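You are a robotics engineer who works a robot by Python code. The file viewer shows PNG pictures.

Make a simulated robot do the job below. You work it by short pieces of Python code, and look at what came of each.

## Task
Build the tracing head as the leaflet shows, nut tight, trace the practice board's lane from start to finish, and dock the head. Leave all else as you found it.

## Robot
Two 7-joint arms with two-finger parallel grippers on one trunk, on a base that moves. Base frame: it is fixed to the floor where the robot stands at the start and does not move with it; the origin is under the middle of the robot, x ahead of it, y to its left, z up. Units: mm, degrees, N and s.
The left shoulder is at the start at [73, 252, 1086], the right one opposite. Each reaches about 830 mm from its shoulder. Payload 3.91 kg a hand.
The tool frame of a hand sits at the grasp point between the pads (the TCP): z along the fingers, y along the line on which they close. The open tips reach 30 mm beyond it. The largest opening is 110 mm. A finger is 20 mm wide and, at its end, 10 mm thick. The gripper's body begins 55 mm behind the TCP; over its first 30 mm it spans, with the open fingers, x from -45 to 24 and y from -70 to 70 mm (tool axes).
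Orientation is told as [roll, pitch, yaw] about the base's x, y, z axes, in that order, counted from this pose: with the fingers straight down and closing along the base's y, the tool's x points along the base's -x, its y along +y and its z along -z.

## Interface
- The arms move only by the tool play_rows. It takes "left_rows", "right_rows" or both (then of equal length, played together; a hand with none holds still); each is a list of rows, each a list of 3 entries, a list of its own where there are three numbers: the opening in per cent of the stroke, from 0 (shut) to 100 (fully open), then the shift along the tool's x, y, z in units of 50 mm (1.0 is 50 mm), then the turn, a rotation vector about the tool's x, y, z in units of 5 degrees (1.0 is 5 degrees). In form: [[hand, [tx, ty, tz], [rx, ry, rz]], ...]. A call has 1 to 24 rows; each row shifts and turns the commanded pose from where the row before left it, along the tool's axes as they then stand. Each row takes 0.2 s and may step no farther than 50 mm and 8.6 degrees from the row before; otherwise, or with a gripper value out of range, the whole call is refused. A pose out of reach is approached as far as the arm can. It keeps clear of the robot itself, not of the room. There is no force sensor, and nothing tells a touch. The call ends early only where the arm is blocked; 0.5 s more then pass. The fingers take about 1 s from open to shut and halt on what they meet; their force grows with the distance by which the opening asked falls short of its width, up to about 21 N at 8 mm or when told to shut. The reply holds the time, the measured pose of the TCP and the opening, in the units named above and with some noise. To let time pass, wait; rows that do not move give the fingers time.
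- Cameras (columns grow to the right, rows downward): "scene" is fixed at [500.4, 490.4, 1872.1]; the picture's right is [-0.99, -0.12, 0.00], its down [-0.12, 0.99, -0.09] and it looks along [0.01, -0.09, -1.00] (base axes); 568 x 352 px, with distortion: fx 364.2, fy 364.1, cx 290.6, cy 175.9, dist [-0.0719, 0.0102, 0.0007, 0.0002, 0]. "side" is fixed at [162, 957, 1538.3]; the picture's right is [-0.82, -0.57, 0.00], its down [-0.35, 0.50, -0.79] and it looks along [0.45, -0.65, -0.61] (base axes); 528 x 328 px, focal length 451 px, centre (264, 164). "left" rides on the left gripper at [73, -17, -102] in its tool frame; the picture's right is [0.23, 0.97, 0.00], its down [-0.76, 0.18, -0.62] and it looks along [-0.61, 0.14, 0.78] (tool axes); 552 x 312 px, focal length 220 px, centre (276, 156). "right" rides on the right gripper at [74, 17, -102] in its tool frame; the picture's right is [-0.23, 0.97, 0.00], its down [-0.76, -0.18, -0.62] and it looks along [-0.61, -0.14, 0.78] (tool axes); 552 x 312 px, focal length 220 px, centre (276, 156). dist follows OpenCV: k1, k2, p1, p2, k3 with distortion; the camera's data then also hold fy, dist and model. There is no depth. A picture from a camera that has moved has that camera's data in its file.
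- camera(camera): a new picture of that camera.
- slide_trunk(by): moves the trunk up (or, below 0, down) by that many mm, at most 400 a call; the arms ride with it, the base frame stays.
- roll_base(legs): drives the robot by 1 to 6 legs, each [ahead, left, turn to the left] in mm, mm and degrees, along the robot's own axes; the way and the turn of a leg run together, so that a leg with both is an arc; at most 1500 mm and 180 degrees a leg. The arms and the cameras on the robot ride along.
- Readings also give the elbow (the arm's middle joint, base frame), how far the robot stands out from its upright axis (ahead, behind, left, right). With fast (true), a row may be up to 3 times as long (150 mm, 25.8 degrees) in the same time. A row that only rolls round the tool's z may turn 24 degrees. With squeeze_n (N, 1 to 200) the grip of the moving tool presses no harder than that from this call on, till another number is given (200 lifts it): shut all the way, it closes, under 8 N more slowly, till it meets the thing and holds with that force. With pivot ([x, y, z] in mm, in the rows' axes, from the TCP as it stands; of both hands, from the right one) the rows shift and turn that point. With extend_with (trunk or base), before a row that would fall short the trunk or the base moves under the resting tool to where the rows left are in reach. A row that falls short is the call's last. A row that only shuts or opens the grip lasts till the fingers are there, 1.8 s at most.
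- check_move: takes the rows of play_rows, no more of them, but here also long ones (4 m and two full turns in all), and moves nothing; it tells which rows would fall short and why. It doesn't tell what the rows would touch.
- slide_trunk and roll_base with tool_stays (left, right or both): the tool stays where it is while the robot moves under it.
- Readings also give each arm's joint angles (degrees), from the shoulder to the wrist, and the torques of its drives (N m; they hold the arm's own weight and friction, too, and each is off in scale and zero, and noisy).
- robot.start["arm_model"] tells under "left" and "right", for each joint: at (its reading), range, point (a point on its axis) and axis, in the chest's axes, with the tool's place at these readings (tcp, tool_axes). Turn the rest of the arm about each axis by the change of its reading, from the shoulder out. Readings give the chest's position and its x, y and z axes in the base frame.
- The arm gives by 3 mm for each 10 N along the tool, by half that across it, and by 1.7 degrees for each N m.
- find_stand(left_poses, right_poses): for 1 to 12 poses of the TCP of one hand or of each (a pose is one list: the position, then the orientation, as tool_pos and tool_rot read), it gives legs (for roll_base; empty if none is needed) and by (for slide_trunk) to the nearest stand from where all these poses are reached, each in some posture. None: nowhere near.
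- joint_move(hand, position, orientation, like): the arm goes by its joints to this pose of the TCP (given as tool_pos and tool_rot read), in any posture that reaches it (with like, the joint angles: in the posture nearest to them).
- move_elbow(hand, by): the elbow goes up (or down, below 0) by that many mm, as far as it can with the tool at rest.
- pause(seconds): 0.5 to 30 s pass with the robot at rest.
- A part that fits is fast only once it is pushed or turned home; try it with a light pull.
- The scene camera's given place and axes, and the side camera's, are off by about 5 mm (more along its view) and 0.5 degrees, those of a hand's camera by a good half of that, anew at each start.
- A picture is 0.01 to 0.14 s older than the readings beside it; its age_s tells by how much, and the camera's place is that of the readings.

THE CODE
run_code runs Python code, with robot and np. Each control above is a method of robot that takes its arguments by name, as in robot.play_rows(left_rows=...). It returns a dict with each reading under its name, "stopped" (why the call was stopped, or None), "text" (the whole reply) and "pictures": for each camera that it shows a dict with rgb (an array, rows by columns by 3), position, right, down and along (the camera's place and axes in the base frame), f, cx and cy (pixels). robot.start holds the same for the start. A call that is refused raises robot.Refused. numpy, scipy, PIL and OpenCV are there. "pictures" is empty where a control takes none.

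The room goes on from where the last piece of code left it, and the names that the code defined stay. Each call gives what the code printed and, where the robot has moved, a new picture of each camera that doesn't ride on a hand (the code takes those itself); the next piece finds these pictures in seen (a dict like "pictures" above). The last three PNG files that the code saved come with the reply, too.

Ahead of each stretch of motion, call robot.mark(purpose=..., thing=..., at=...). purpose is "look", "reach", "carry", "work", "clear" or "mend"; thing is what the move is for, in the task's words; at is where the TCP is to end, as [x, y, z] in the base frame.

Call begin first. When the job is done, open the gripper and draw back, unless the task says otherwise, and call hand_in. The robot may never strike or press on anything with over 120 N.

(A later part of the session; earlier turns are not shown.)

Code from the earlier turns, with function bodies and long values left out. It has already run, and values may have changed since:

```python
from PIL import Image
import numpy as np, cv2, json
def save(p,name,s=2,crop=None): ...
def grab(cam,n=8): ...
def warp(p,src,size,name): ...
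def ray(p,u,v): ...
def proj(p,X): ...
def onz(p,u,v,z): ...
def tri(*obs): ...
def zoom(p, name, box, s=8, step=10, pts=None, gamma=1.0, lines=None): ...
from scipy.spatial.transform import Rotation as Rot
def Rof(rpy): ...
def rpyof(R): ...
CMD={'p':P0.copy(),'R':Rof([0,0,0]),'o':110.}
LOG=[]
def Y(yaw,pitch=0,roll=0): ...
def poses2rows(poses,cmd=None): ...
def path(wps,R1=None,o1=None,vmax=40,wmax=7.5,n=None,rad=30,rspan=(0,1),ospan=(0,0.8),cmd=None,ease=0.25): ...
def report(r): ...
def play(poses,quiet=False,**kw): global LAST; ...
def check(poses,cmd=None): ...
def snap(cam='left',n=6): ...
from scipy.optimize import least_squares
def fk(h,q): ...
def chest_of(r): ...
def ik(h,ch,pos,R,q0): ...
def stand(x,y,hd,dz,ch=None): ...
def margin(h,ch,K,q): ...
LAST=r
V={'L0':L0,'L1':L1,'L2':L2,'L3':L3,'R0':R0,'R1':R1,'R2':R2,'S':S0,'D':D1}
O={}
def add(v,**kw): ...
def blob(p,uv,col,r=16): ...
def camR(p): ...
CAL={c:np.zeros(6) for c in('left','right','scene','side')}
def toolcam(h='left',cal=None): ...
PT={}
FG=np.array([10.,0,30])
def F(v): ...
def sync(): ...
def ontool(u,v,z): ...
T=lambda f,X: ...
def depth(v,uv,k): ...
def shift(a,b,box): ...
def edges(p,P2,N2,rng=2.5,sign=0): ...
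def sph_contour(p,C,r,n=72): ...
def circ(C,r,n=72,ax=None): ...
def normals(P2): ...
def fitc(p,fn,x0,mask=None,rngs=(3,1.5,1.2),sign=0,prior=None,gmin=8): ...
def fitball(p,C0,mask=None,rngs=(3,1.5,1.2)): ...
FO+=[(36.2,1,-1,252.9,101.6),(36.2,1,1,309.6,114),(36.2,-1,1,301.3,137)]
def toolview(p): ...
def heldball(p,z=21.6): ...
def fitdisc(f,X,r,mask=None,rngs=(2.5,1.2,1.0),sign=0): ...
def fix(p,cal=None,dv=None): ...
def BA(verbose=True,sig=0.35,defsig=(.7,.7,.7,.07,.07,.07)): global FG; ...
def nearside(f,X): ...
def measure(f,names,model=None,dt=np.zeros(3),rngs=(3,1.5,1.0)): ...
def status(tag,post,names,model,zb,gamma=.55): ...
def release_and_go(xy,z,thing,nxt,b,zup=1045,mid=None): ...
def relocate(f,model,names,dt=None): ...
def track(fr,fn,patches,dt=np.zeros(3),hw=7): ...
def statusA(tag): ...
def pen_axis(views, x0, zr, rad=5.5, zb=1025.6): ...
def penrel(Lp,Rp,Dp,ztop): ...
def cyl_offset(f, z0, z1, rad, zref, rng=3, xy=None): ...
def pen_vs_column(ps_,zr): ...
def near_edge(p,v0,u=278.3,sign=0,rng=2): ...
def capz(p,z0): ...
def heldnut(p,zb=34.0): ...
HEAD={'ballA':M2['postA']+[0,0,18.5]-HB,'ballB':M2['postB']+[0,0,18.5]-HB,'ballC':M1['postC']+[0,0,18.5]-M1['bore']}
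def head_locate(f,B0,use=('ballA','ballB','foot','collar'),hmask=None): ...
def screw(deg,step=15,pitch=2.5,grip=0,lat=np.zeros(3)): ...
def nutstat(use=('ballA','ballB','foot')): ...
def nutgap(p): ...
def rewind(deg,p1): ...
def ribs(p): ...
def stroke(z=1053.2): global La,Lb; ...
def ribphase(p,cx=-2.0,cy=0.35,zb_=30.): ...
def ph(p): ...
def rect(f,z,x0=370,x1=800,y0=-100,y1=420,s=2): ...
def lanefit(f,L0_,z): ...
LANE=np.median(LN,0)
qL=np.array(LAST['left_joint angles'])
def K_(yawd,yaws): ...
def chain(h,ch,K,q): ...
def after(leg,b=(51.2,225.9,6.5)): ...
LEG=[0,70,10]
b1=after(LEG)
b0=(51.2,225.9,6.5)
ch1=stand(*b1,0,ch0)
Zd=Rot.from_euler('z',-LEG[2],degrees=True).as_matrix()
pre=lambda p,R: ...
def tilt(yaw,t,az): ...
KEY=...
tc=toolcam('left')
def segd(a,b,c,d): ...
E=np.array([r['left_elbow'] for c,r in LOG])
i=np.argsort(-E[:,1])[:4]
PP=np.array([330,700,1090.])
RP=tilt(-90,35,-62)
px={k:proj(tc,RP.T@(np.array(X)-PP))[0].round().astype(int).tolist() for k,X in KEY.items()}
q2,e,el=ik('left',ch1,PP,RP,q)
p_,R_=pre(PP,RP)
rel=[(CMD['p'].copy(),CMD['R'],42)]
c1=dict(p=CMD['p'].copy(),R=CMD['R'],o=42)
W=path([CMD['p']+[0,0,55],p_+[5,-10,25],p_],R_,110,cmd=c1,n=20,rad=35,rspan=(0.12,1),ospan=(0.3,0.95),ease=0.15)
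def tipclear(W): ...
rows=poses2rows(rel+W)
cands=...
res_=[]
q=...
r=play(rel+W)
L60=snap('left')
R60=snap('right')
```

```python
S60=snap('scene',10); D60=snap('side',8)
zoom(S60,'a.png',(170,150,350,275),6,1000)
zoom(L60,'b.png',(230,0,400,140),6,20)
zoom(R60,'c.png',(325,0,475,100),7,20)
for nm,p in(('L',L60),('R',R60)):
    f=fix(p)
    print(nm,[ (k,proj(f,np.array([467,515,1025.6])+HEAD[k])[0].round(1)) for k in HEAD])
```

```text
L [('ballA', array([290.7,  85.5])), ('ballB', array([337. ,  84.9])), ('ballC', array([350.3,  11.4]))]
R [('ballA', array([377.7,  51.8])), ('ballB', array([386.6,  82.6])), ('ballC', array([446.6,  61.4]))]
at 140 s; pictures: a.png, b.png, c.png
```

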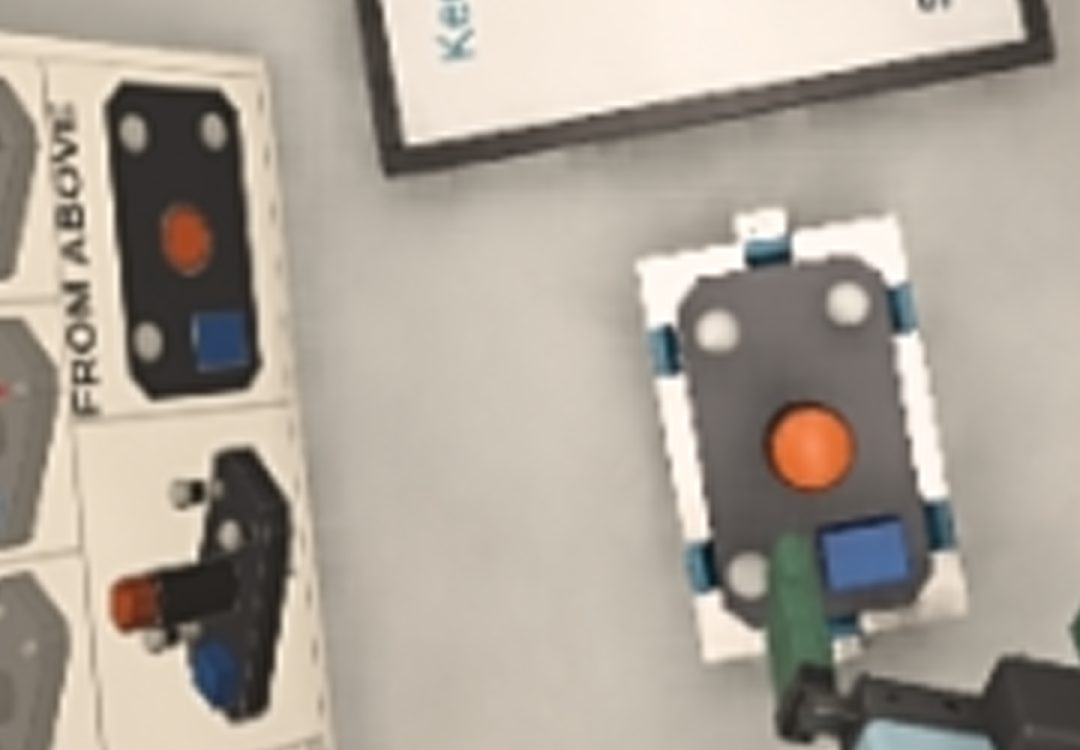

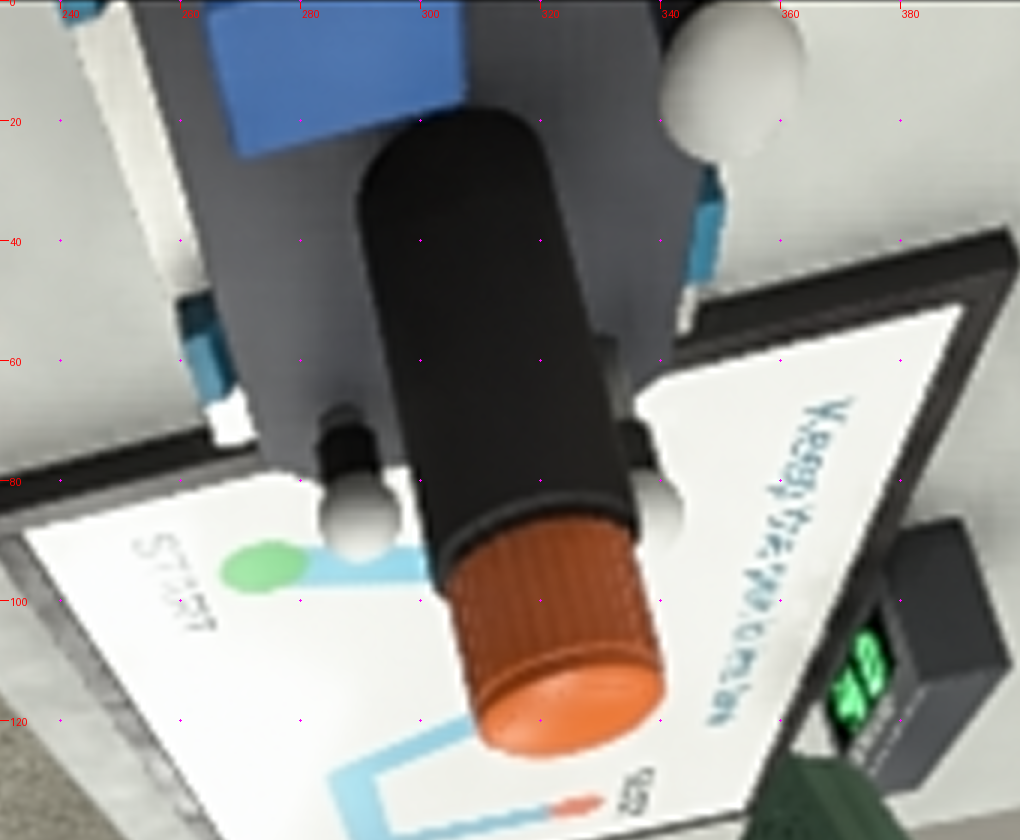

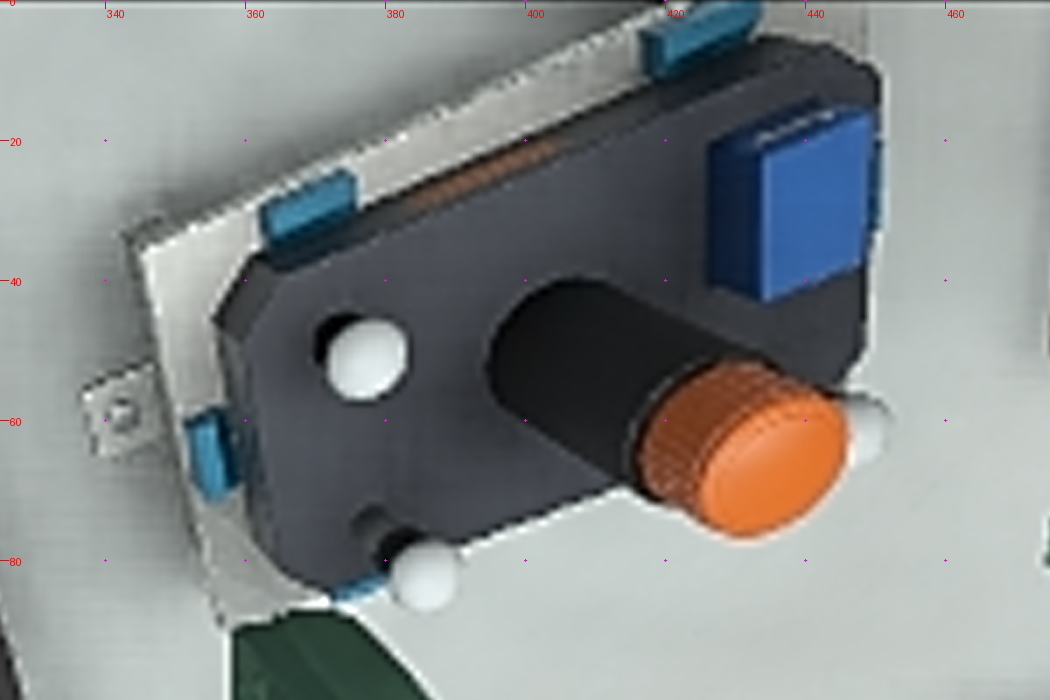

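```python
Zf=Zd.T; at=Zf@(np.array(LAST['right_tool_pos'])-[b0[0],b0[1],0])+[b1[0],b1[1],0]
robot.mark(purpose='reach',thing='tracing head',at=[float(x) for x in at.round()])
r=robot.roll_base(legs=[LEG]); LAST=r; print(r['text'])
CMD['p']=np.array(r['left_tool_pos']); CMD['R']=Rof(r['left_tool_rot'])
L61=snap('left'); R61=snap('right',8); save(L61,'a.png',2); save(R61,'b.png',2)
```

```text
time: 141.2
left_tool_pos: [332.7, 696.8, 1088.5]
left_tool_rot: [18.3, -30.4, -95.2]
left_opening: 110.1
left_joint angles: [-39.0, 97.5, 68.3, 121.7, 120.6, -68.2, -71.2]
left_joint torques: [9.77, 5.13, 8.7, 0.41, 0.38, 0.44, -0.1]
left_elbow: [-13.1, 880.4, 1214.2]
right_tool_pos: [384.7, 410.0, 1276.4]
right_tool_rot: [0.0, 0.0, 16.2]
right_opening: 110.1
right_joint angles: [132.5, 5.6, -64.7, 89.0, -66.8, 115.9, -86.4]
right_joint torques: [15.43, 0.81, 6.97, -2.54, -0.23, -0.05, -0.11]
right_elbow: [449.5, 145.8, 1324.0]
trunk travel left (down, up): [-447.0, 68.0]
robot x, y, heading: [37.1, 297.4, 15.9]
stands out: [464.0, 280.0, 649.0, 325.0]
chest position: [65.8, 305.6, 1196.8]
chest axes: [[0.896, 0.2597, -0.3602], [-0.2786, 0.9604, -0.0006], [0.3457, 0.1009, 0.9329]]
at 141 s; pictures: scene, side, a.png, b.png
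```

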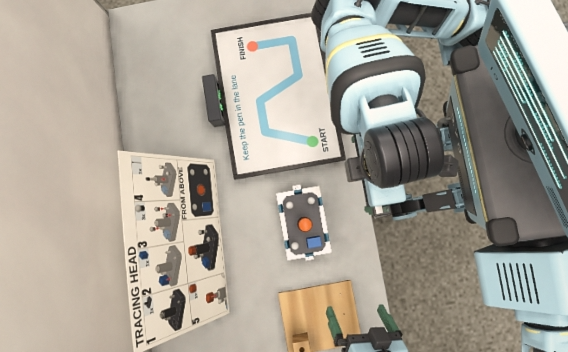

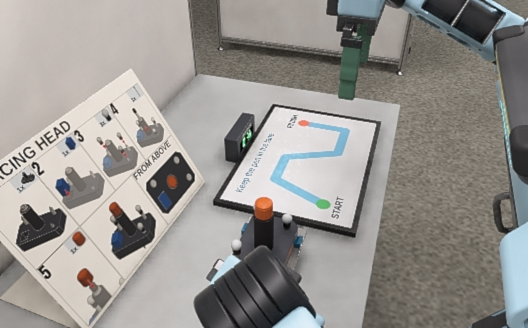

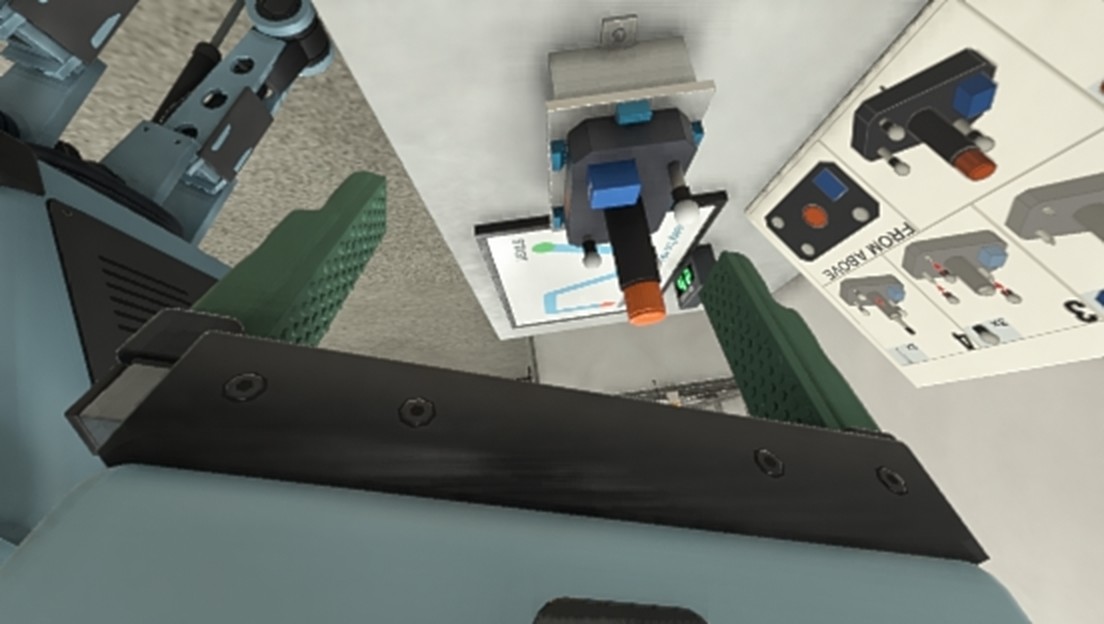

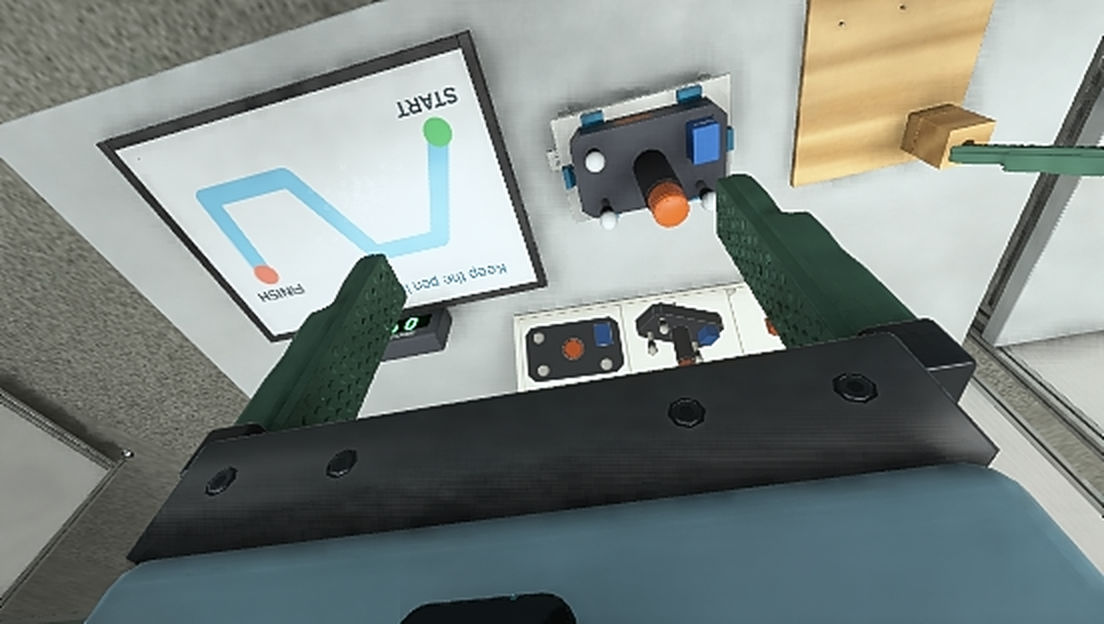

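```python
CR=dict(p=np.array(LAST['right_tool_pos'])+[0,0,0.6],R=Y(16.1),o=110.)
RLOG=[]
def reportR(r):
    p=np.array(r['right_tool_pos']);R=Rof(r['right_tool_rot'])
    print('t',r['time'],'stop',r['stopped'],'pos',p,'rot',r['right_tool_rot'],'open',r['right_opening'])
    print('  meas-cmd',(p-CR['p']).round(2),np.degrees(Rot.from_matrix(R@CR['R'].T).as_rotvec()).round(2),'q',r['right_joint angles'],'tq',r['right_joint torques'])
def playR(poses,quiet=False,**kw):
    global LAST
    for i in range(0,len(poses),24):
        ch=poses[i:i+24]
        r=robot.play_rows(right_rows=poses2rows(ch,CR),**kw)
        CR['p'],CR['R'],CR['o']=np.array(ch[-1][0],float),ch[-1][1],ch[-1][2]
        LAST=r; RLOG.append((dict(CR),{k:v for k,v in r.items() if k!='pictures'}))
        if not quiet or r['stopped']: reportR(r)
        if r['stopped']: print(r['text']); break
    return r
def checkR(poses,cmd=None):
    r=robot.check_move(right_rows=poses2rows(poses,cmd or CR)); print(r['text'])
def snapR(n=6):
    p=snap('right',n); p['cp']=CR['p'].copy(); p['cR']=CR['R'].copy(); return p
# head's pose from the left camera and the right one
for nm,p in(('L60',L60),('L61',L61),('R60',R60),('R61',R61)):
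    f=fix(p)
    try:
        x,E,e=head_locate(f,np.array([467,515,1025.6]),use=('ballA','ballB','ballC','foot')); print(nm,x.round(2),round(e,2))
    except Exception as ex: print(nm,ex)
f=fix(R61); print('R61 start, finish, corners px',proj(f,np.c_[LANE,np.full(6,870.3)]).round(1).tolist())
zoom(R61,'a.png',(80,40,380,160),4,20,pts=np.r_[proj(f,np.c_[LANE,np.full(6,870.3)]),proj(f,[np.array([467,515,1025.6])+HEAD[k] for k in HEAD])])
YG=-74.0
W=path([(455,498,1150),(467,515,1100)],Y(YG),58,cmd=CR,n=15,rad=60,rspan=(0,0.95),ospan=(0.1,0.9),ease=0.2)
rows=poses2rows(W,CR); print([round(float(np.linalg.norm(r[2])*5),1) for r in rows],[round(float(np.linalg.norm(r[1])*50),1) for r in rows])
checkR(W+[(np.array([467,515,993.]),Y(YG),58),(np.array([467,515,1070.]),Y(YG),0),(np.array([466,288,1020.]),Y(YG),0)]+[(np.r_[x,993.],Y(YG),0) for x in LANE])
```

```text
L60 [ 466.98  514.38 1026.45   -1.45] 0.32
L61 [ 470.62  511.27 1024.55    0.98] 0.21
R60 [ 468.93  516.17 1020.57   -1.17] 0.25
R61 [ 468.59  512.64 1024.92   -0.78] 0.18
R61 start, finish, corners px [[219.4, 65.6], [220.8, 118.9], [188.8, 126.2], [143.3, 88.5], [103.4, 99.0], [133.5, 137.3]]
[1.3, 4.0, 6.6, 7.9, 7.9, 7.9, 7.9, 7.9, 7.9, 7.9, 7.9, 7.9, 6.6, 0.5, 0.0] [3.1, 9.3, 15.5, 18.6, 18.6, 18.6, 18.6, 18.6, 18.6, 18.6, 18.6, 18.6, 15.5, 9.3, 3.1]
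every row is in reach
at 141 s; pictures: scene, side, a.png
```

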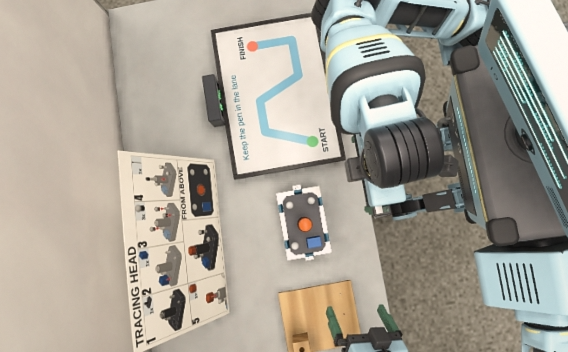

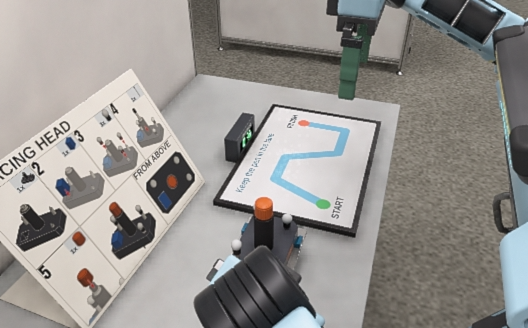

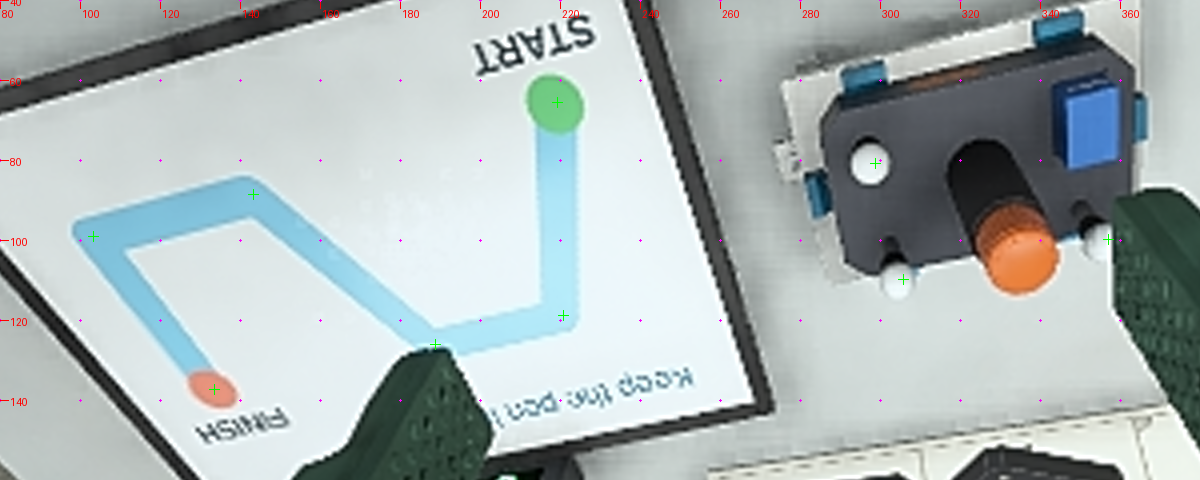

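```python
G=np.array([468.7,512.6,994.])
W=path([(457,497,1150),(G[0],G[1],1092)],Y(YG),58,cmd=CR,n=15,rad=60,rspan=(0,0.95),ospan=(0.1,0.9),ease=0.2)
robot.mark(purpose='reach',thing='tracing head',at=[float(x) for x in G.round()])
r=playR(W)
R62=snapR(8); L62=snap('left'); save(R62,'a.png',2); save(L62,'b.png',2)
f=fix(R62); x,E,e=head_locate(f,np.array([468.7,512.6,1025.6]),use=('ballA','ballB','ballC','foot')); print(x.round(2),e,'tool',f['tp'].round(2),T(f,x[:3]).round(2))
zoom(R62,'c.png',(170,0,390,170),5,20,pts=E)
```

```text
t 144.7 stop None pos [ 468.4  513.7 1090.8] rot [0.1, 0.0, -73.8] open 58.3
  meas-cmd [-0.3  1.1 -1.2] [ 0.03 -0.1   0.2 ] q [130.5, -4.5, -99.1, 71.5, -68.6, 86.5, -16.3] tq [18.11, 1.63, 7.29, -2.9, -0.23, -0.08, -0.13]
[ 464.49  514.57 1025.25   -0.92] 0.19805327935634565 tool [ 469.27  514.2  1090.6 ] [ 1.72 -4.62 65.34]
at 145 s; pictures: scene, side, a.png, b.png, c.png
```

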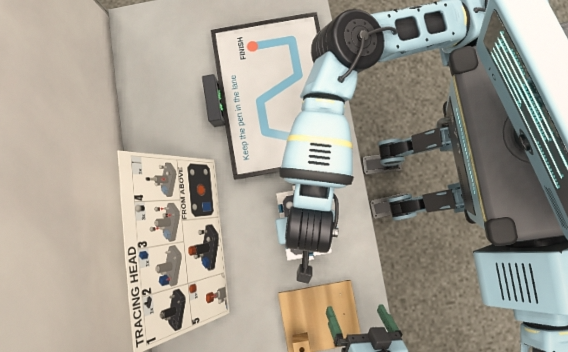

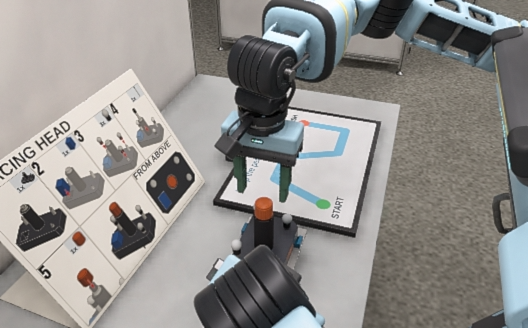

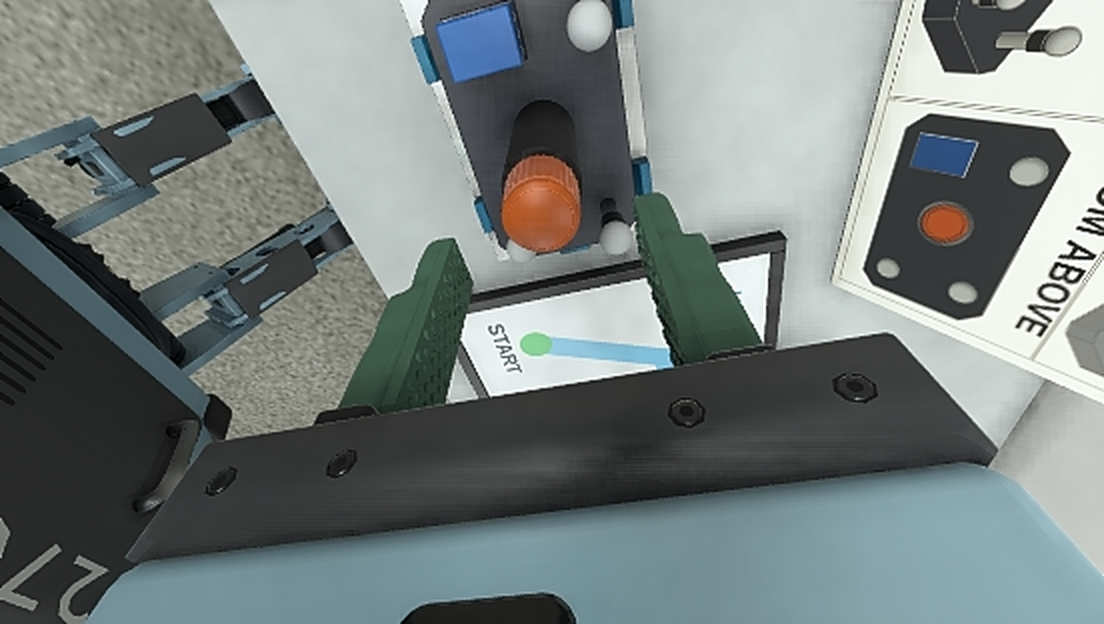

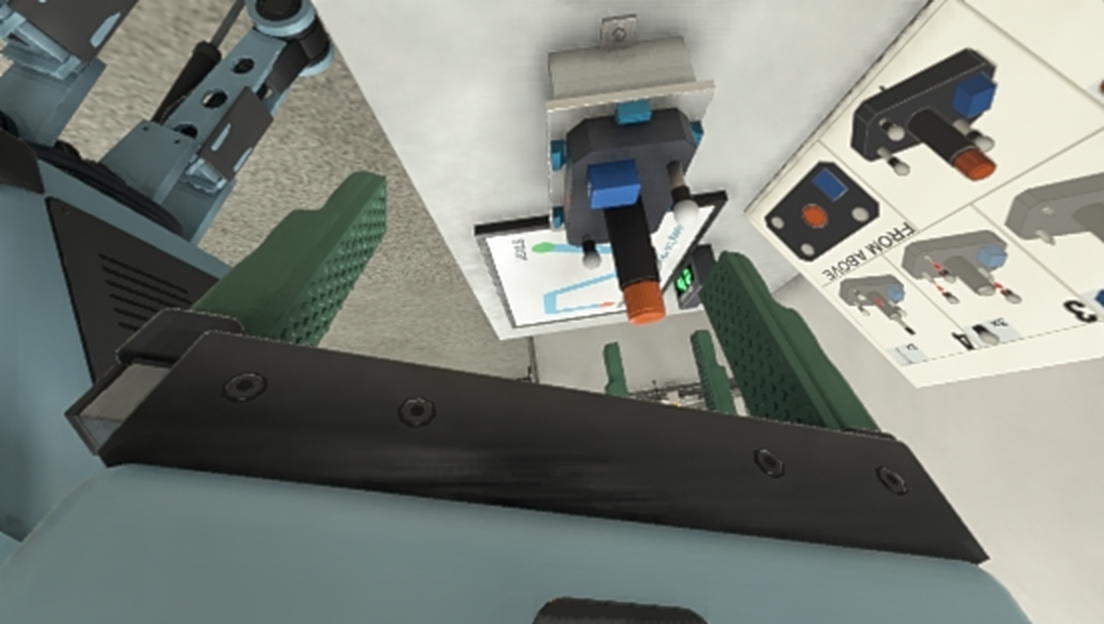

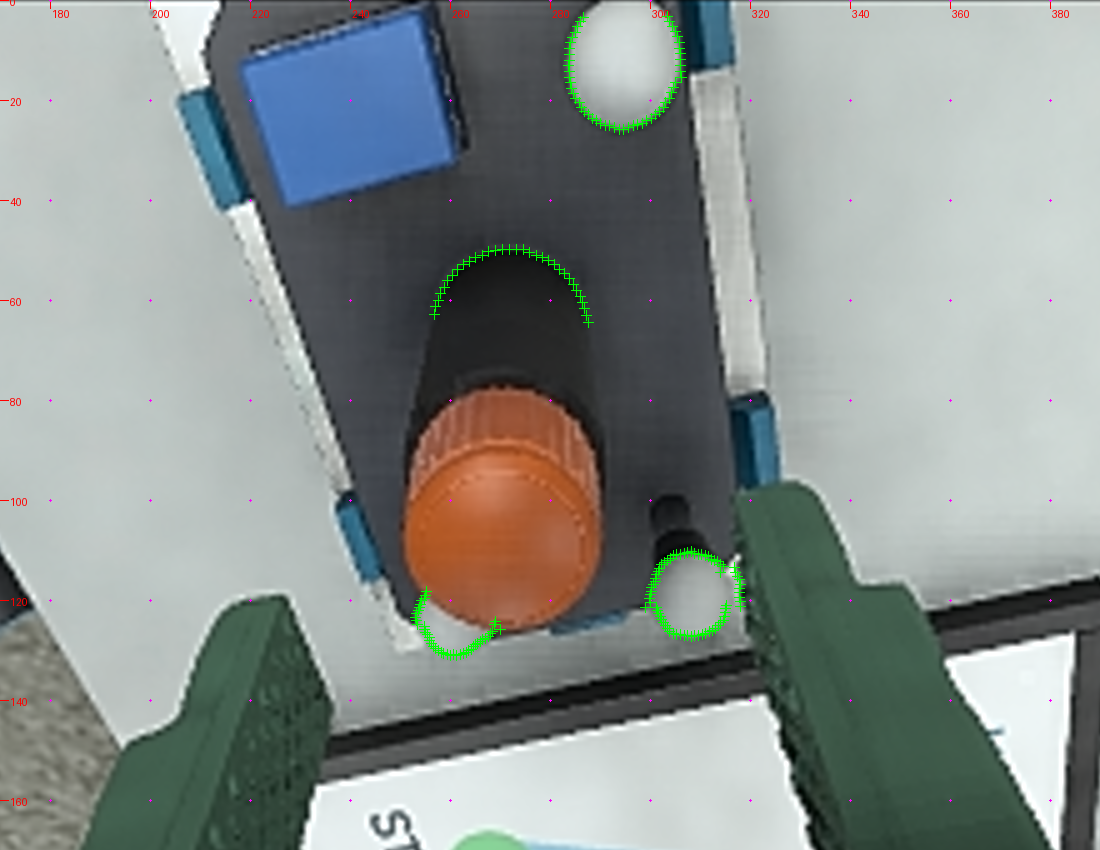

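```python
print(FO,FG)
tcr=toolcam('right')
def tips(o): return [(sx*FG[0],sy*(o/2+FG[1]),FG[2]) for sx in(1,-1) for sy in(1,-1)]
print(proj(tcr,tips(58.2)).round(1), proj(tcr,tips(110.1)).round(1))
im1=zoom(R62,'a.png',(205,110,250,160),14,10,pts=proj(tcr,tips(58.2)),gamma=0.7)
im2=zoom(R62,'b.png',(305,88,350,138),14,10,pts=proj(tcr,tips(58.2)),gamma=0.7)
im3=zoom(R61,'b.png',(168,118,213,168),14,10,pts=proj(tcr,tips(110.1)),gamma=0.7)
im4=zoom(R61,'b.png',(345,78,390,128),14,10,pts=proj(tcr,tips(110.1)),gamma=0.7)
def side_by(ims,name):
    W_=sum(i.width for i in ims); H_=max(i.height for i in ims); o=Image.new('RGB',(W_,H_)); x=0
    for i in ims: o.paste(i,(x,0)); x+=i.width
    o.save(name)
side_by([im1,im2],'a.png'); side_by([im3,im4],'b.png')
tcl=toolcam('left')
im5=zoom(L61,'c.png',(165,78,210,128),14,10,pts=proj(tcl,tips(110.1)),gamma=0.7); im6=zoom(L61,'c.png',(340,118,385,168),14,10,pts=proj(tcl,tips(110.1)),gamma=0.7); side_by([im5,im6],'c.png')
```

```text
[(110, 1, -1, 192.8, 88.3), (110, -1, -1, 192.5, 116), (110, 1, 1, 361, 125.5), (110, -1, 1, 349.7, 147), (55.5, 1, -1, 237.8, 98.3), (55.5, 1, 1, 323.8, 117.2), (55.5, -1, 1, 314.2, 140.3), (52.7, 1, -1, 239.9, 98.6), (52.7, 1, 1, 322, 116.6), (52.7, -1, 1, 312.6, 139.7), (36.2, 1, -1, 252.9, 101.6), (36.2, 1, 1, 309.6, 114), (36.2, -1, 1, 301.3, 137)] [ 9.47040872  0.8635074  29.80977025]
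[[320.4  98.4]
 [231.5 118. ]
 [323.4 123.7]
 [240.7 140.5]] [[362.4  89.2]
 [196.1 125.7]
 [362.3 115.8]
 [207.7 147.2]]
at 145 s; pictures: a.png, b.png, c.png
```

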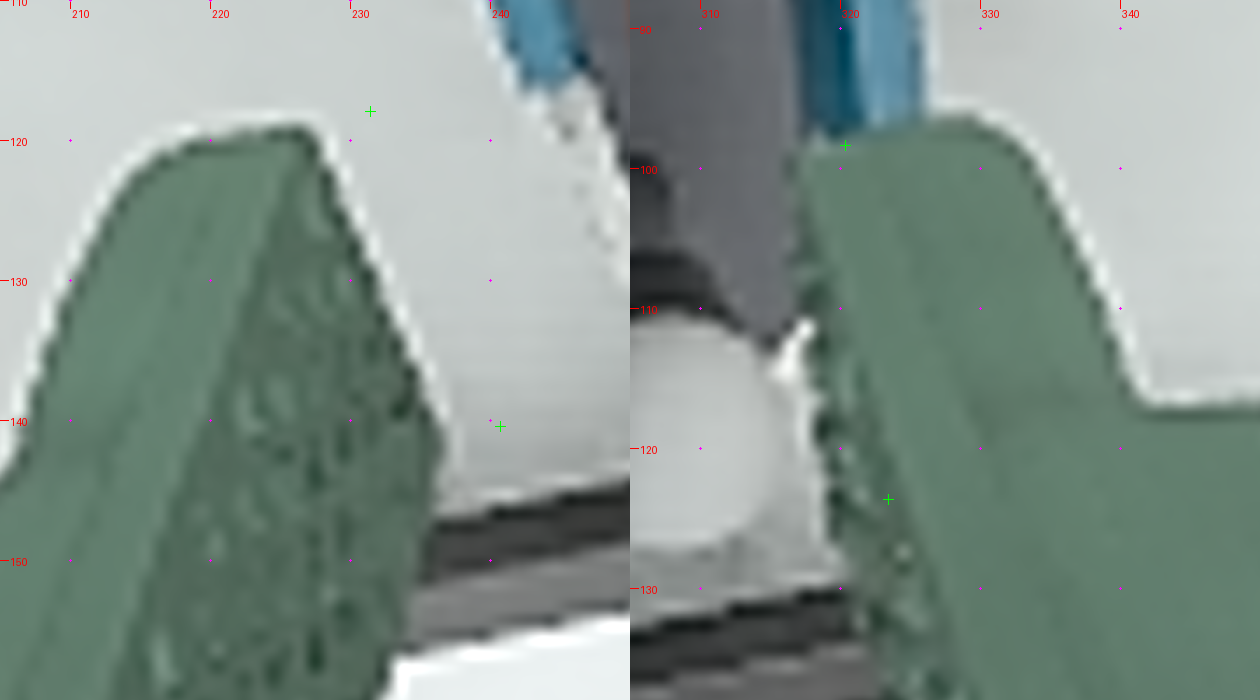

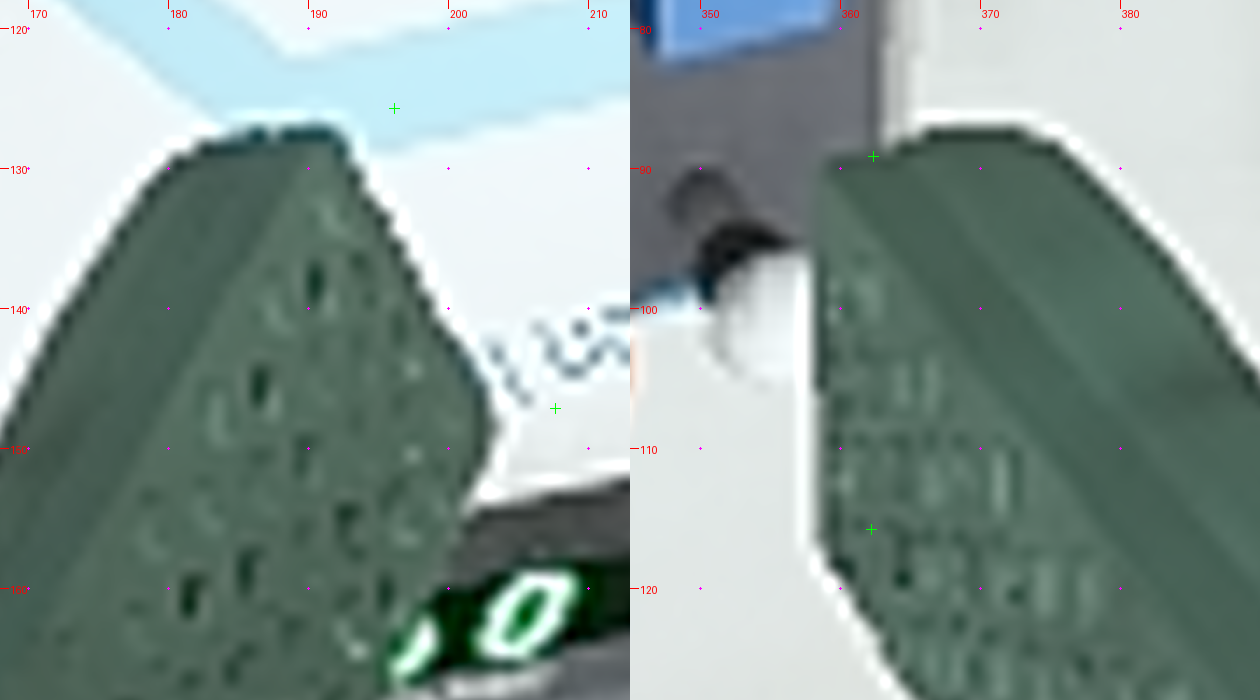

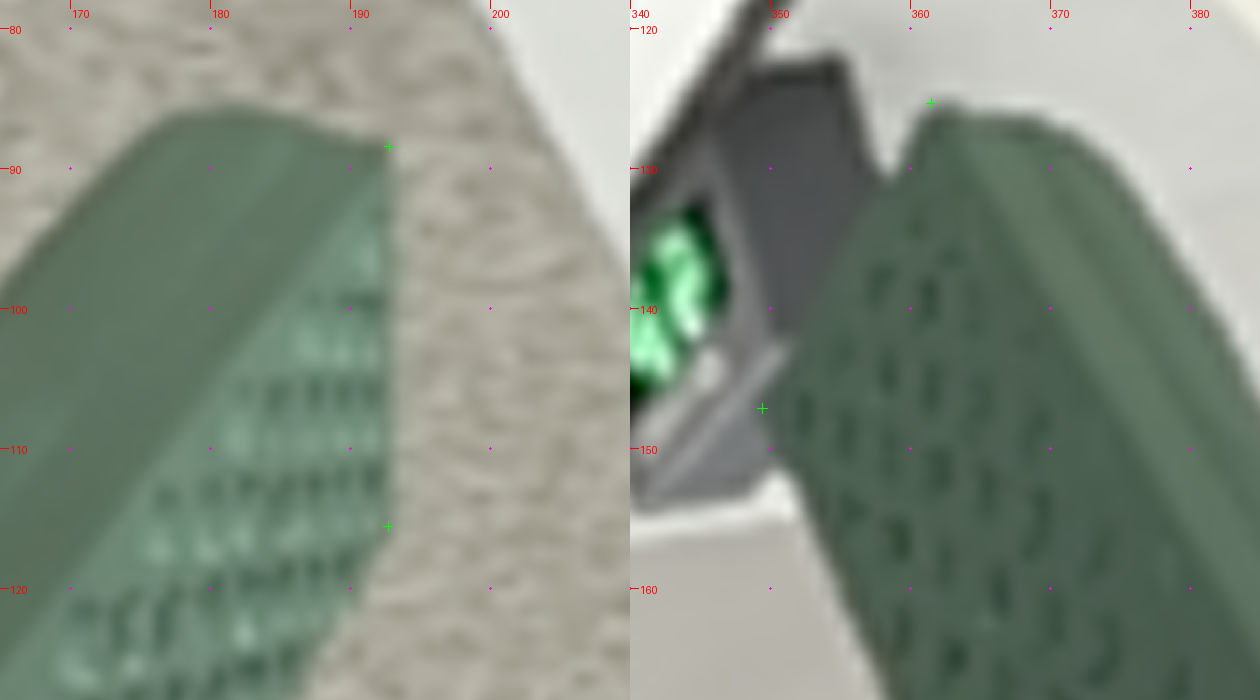

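```python
FOR=[(58.2,1,1,316.6,98.8),(58.2,1,-1,227.3,118.8),(58.2,-1,-1,236.6,141.5),(110.1,1,1,358.4,89.4),(110.1,1,-1,191.8,126.8),(110.1,-1,1,358.4,116.8),(110.1,-1,-1,203.3,148.3)]
def discuv(p,k,r):
    f=fix(p); X,rr,E,e=fitdisc(f,PT[k],r,rngs=(4,2,1.0)); return tuple(proj(f,X)[0]),rr,e
def headuv(p,B0):
    f=fix(p); x,E,e=head_locate(f,np.array(B0),use=('ballA','ballB','ballC','foot')); Z=Rot.from_euler('z',x[3],degrees=True).as_matrix(); out={}
    for k in HEAD: out[k]=tuple(proj(f,x[:3]+Z@HEAD[k])[0])
    out['foot']=tuple(proj(f,x[:3]-[0,0,83.4])[0]); return out
HB=np.array([467.,514.6,1025.6]); HY=-1.2; Zh=Rot.from_euler('z',HY,degrees=True).as_matrix()
PW=dict(PT); PW.update({'H'+k:HB+Zh@HEAD[k] for k in HEAD}); PW['Hfoot']=HB-[0,0,83.4]
VR={k:V[k] for k in('R0','R1','R2')}; VR.update(R60=R60,R61=R61,R62=R62)
OR={(v,k):uv for (v,k),uv in O.items() if v in VR and k in PT}
for v,B0 in(('R60',(468.9,516.2,1024)),('R61',(468.6,512.6,1025)),('R62',(464.5,514.6,1025.3))):
    for k,uv in headuv(VR[v],B0).items(): OR[v,'H'+k]=uv
    uv,rr,e=discuv(VR[v],'start',15); print(v,'start',np.round(uv,1),rr,e); OR[v,'start']=uv
uv,rr,e=discuv(R61,'finish',15); print(uv,rr,e); OR['R61','finish']=uv
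POST=['R61','R62']
def calR(verbose=True):
    vs=list(VR)
    def un(x): return x[:6],x[6:10],{v:x[10+6*i:16+6*i] for i,v in enumerate(vs)}
    def view(v,cal,bo,dv):
        d=dv[v].copy()
        if v in POST:
            tp=VR[v]['tp']; Z=Rot.from_euler('z',bo[3],degrees=True).as_matrix(); c=np.array([37,297,0.])
            d[:3]+=bo[:3]+Z@(tp-c)-(tp-c); d[5]+=bo[3]
        return fix(VR[v],cal,d)
    def f(x):
        cal,bo,dv=un(x); r=[]
        for v in vs:
            l=[(k,uv) for (v2,k),uv in OR.items() if v2==v]
            r.append(((proj(view(v,cal,bo,dv),[PW[k] for k,_ in l])-np.array([uv for _,uv in l]))/0.5).ravel()); r.append(dv[v]/[.8,.8,.8,.08,.08,.08])
        r.append(((proj(toolcam('right',cal),[(sx*FG[0],sy*(o/2+FG[1]),FG[2]) for o,sx,sy,u,v in FOR])-np.array([q[3:] for q in FOR]))/0.5).ravel())
        r.append(cal/[3,3,3,.3,.3,.3]); r.append(bo/[2,2,.5,.2]); return np.concatenate(r)
    s=least_squares(f,np.r_[CAL['right'],np.zeros(4+6*len(vs))],loss='soft_l1',f_scale=1.5,x_scale='jac'); cal,bo,dv=un(s.x)
    sd=np.sqrt(np.diag(np.linalg.inv(s.jac.T@s.jac)))
    print('cal',cal.round(2),'+-',sd[:6].round(2),'base offset',bo.round(2),'+-',sd[6:10].round(2),'rms',np.sqrt(np.mean(s.fun**2)).round(2))
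    for v in vs: print(v,dv[v].round(2),'true tcp',view(v,cal,bo,dv)['tp'].round(2))
    for (v,k),uv in OR.items():
        e=proj(view(v,cal,bo,dv),PW[k])[0]-uv
        if np.abs(e).max()>0.8: print('resid',v,k,e.round(1))
    return cal,bo
cal,bo=calR(); CAL['right']=cal
f=fix(R62); x,E,e=head_locate(f,np.array([467,514.6,1025.6]),use=('ballA','ballB','ballC','foot')); print(x.round(2),e,'tool',f['tp'].round(2),T(f,x[:3]).round(2))
```

```text
R60 start [280.7  55. ] 16.07068383833125 0.01069966078869541
R61 start [218.8  66.2] 15.905896154034659 0.03422870608251568
R62 start [268.  172.3] 16.074440780313257 0.09494706239078185
(np.float64(133.26629142898315), np.float64(137.45442662750588)) 15.6339849128909 0.11618902544172588
cal [-1.44  2.51  0.52  0.14 -0.04  0.44] +- [0.31 0.28 0.35 0.08 0.08 0.08] base offset [-0.39 -0.02  0.24 -0.  ] +- [0.77 1.02 0.49 0.11] rms 0.48
R0 [ 0.1  -0.53  0.86  0.   -0.05 -0.02] true tcp [ 366.25   14.07 1177.11]
R1 [-0.47 -0.42 -0.32 -0.04  0.04 -0.  ] true tcp [ 367.04   14.45 1275.69]
R2 [ 0.21 -0.72  0.11 -0.03 -0.01 -0.01] true tcp [ 412.87  284.26 1277.12]
R60 [-0.27 -0.23  0.24 -0.    0.01  0.02] true tcp [ 412.3   283.99 1277.4 ]
R61 [-0.46  0.24  0.12  0.01  0.02  0.01] true tcp [ 384.32  411.3  1276.29]
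R62 [ 0.39 -0.25  0.51 -0.02 -0.01 -0.  ] true tcp [ 469.29  513.9  1091.35]
[ 467.    514.79 1024.35   -1.01] 0.1896171878279913 tool [ 469.27  514.2  1090.6 ] [ 1.24 -2.16 66.25]
at 145 s; pictures: none, as the robot has not moved
```

```python
G=np.array([466.5,513.2,994.8])
W=path([(G[0],G[1],1065),G],Y(YG),48,cmd=CR,n=7,rad=20,ospan=(0.4,1.0),ease=0.3)
robot.mark(purpose='reach',thing='tracing head',at=[float(x) for x in G.round()])
r=playR(W)
R63=snapR(8); L63=snap('left'); save(R63,'a.png',2); zoom(L63,'b.png',(230,0,400,200),5,1000)
f=fix(R63); print(proj(f,[HB+Zh@HEAD[k] for k in HEAD]).round(1), f['tp'].round(2))
```

```text
t 146.4 stop None pos [467.7 514.8 995. ] rot [0.0, -0.1, -73.8] open 48.4
  meas-cmd [1.2 1.6 0.2] [-0.1  -0.03  0.2 ] q [122.3, -5.0, -105.8, 74.3, -74.4, 77.4, -13.9] tq [18.58, 0.96, 7.49, -2.1, -0.32, -0.16, -0.06]
[[256.3 183. ]
 [324.3 184.5]
 [311.2  38.5]] [468.1  514.5  994.63]
at 146 s; pictures: scene, side, a.png, b.png
```

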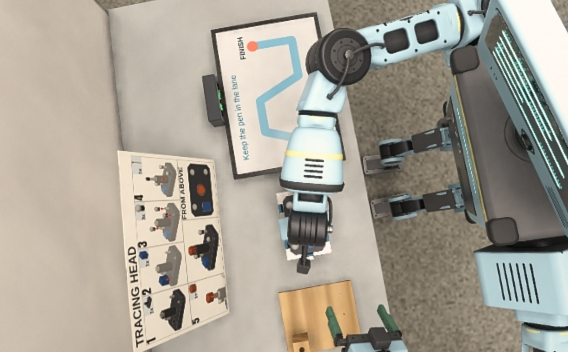

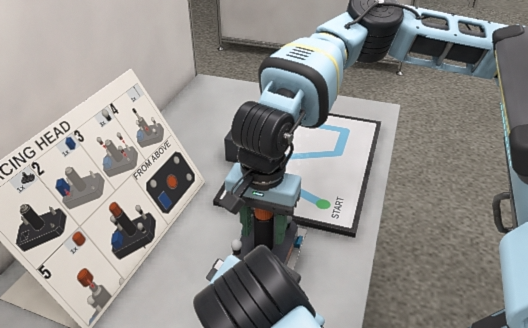

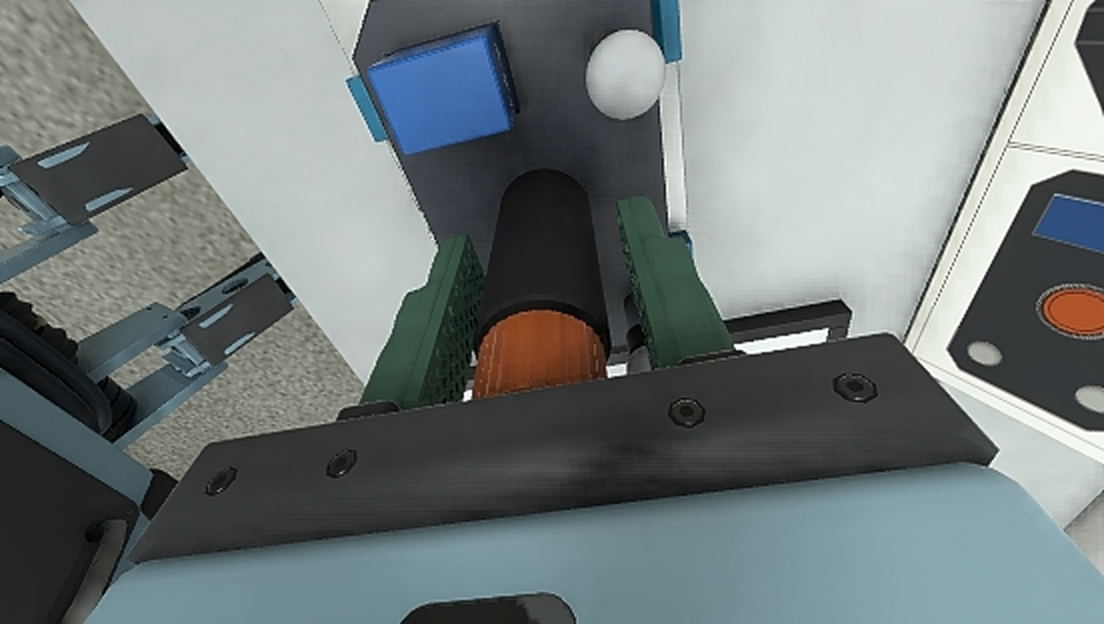

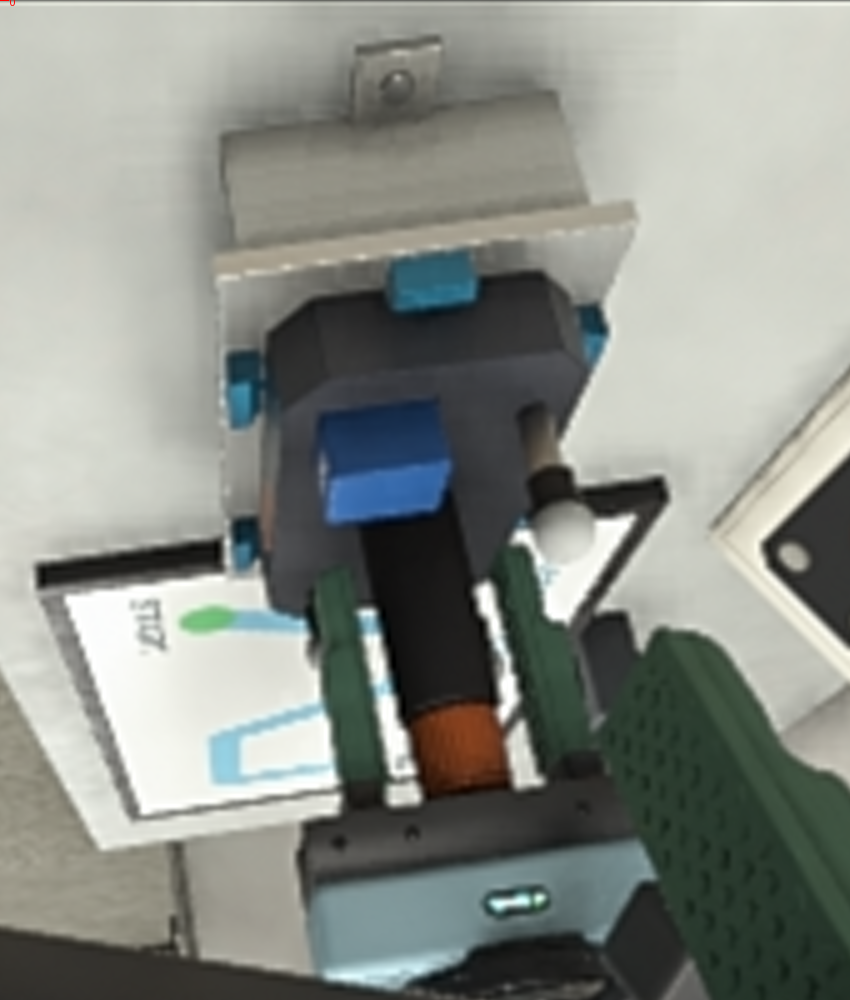

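```python
def inhand(p,x0=None,verbose=True,name=None):
    """head pose in the right tool's frame (as an upright frame: X=-tool x, Y=tool y, Z=-tool z), from foot, shoulder, column sides, ball C"""
    t=toolcam('right'); M=np.diag([-1.,1,-1]); f=dict(t); f['rgb']=p['rgb']
    for k in('position','right','down','along'): f[k]=M@t[k]
    x=np.array(x0 if x0 is not None else [0,0,31.,0,0,73.0],float)  # collar xyz, tilt x, tilt y, yaw of HEAD axes
    def model(x):
        Z=Rot.from_rotvec(np.radians([x[3],x[4],0])).as_matrix()@Rot.from_euler('z',x[5],degrees=True).as_matrix(); Z0=Rot.from_rotvec(np.radians([x[3],x[4],0])).as_matrix()
        o={'ballC':sph_contour(f,x[:3]+Z@HEAD['ballC'],9.),'foot':x[:3]+circ([0,0,-83.4],17.)@Z0.T}
        c=Z0.T@(f['position']-x[:3]); d=np.linalg.norm(c[:2]); a=np.arctan2(c[1],c[0]); b=np.arccos(17/d); zs=np.linspace(-78,-14,30)
        for nm,s in(('s1',1),('s2',-1)): o[nm]=x[:3]+np.c_[np.full(30,17*np.cos(a+s*b)),np.full(30,17*np.sin(a+s*b)),zs]@Z0.T
        return o
    for rng in(4,2,1.2):
        data={}
        for k,X in model(x).items():
            P=proj(f,X)
            if k in('s1','s2'):
                tt=P[-1]-P[0]; tt/=np.linalg.norm(tt); n=np.array([tt[1],-tt[0]]); n*=np.sign(n@(P.mean(0)-proj(f,x[:3]-[0,0,46])[0])); N=np.tile(n,(30,1)); sg=1
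            else: N=normals(P); sg={'foot':1}.get(k,-1)
            E,g=edges(f,P,N,rng,sg); m=(g>4)&(P[:,1]>3)
            if k=='foot': m&=N[:,1]<-0.25
            data[k]=(m,E,N,np.sqrt(np.minimum(g,30)/30))
        def res(x):
            Mo=model(x); return np.concatenate([np.sum((proj(f,Mo[k])[m]-E[m])*N[m],1)*w[m]/.3 for k,(m,E,N,w) in data.items()]+[[x[3]/.3,x[4]/.3,(x[5]-73)/1.0]])
        s=least_squares(res,x,loss='cauchy'); x=s.x
    if name: zoom(p,name,(170,0,390,200),4,20,pts=np.concatenate([E[m] for m,E,N,w in data.values()]))
    if verbose: print('collar in upright tool frame',x.round(2),'res',round(np.median(np.abs(s.fun))*.3,2))
    return x
xa=inhand(R63,name='a.png')
```

```text
collar in upright tool frame [-0.82 -0.7  31.51 -0.16 -0.13 72.16] res 0.08
at 146 s; pictures: a.png
```

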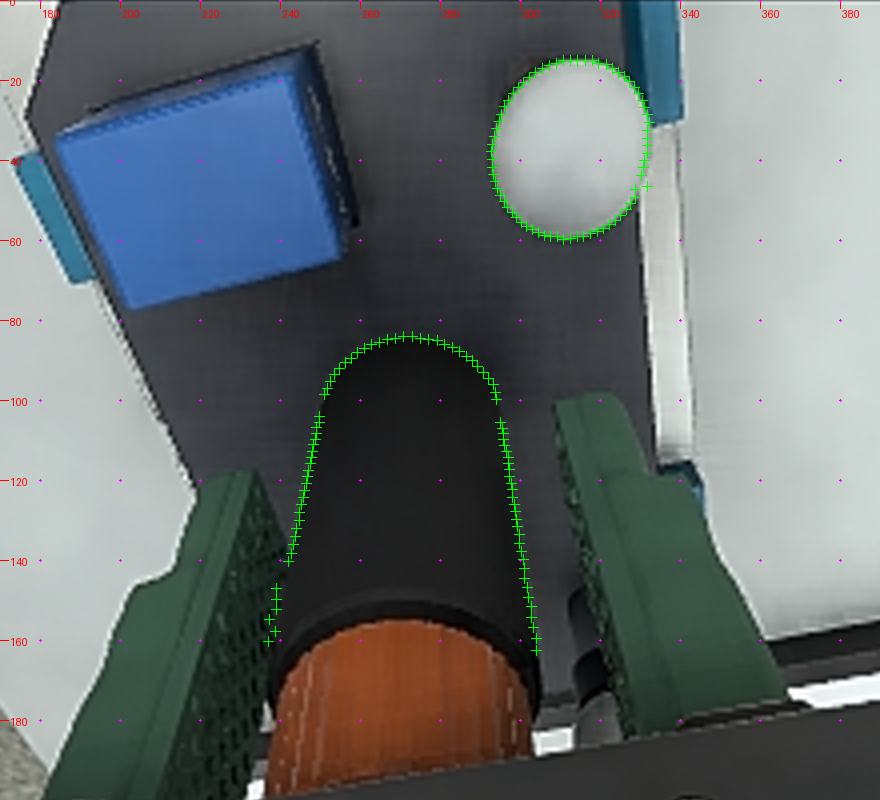

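```python
robot.mark(purpose='reach',thing='tracing head',at=[float(x) for x in G.round()])
r=playR([(G,Y(YG),0)],squeeze_n=200)
R64=snapR(8); L64=snap('left',8); S64=snap('scene'); xb=inhand(R64,xa,name='a.png')
print(shift(L63,L64,(283,55,350,105)), shift(L63,L64,(270,5,345,45)))
```

```text
t 147.4 stop None pos [467.5 514.7 995.1] rot [0.0, -0.1, -73.7] open 34.2
  meas-cmd [1.  1.5 0.3] [-0.1  -0.03  0.3 ] q [122.3, -5.0, -105.8, 74.3, -74.4, 77.4, -14.1] tq [18.96, 1.57, 7.43, -3.1, -0.67, -0.29, -0.09]
code99:21: RuntimeWarning: invalid value encountered in sqrt
  data[k]=(m,E,N,np.sqrt(np.minimum(g,30)/30))
collar in upright tool frame [-1.14 -0.06 32.05 -0.03 -0.32 72.14] res 0.09
(array([ 0.31, -0.26]), 0.991) (array([ 0.22, -0.26]), 0.981)
at 147 s; pictures: scene, side, a.png
```

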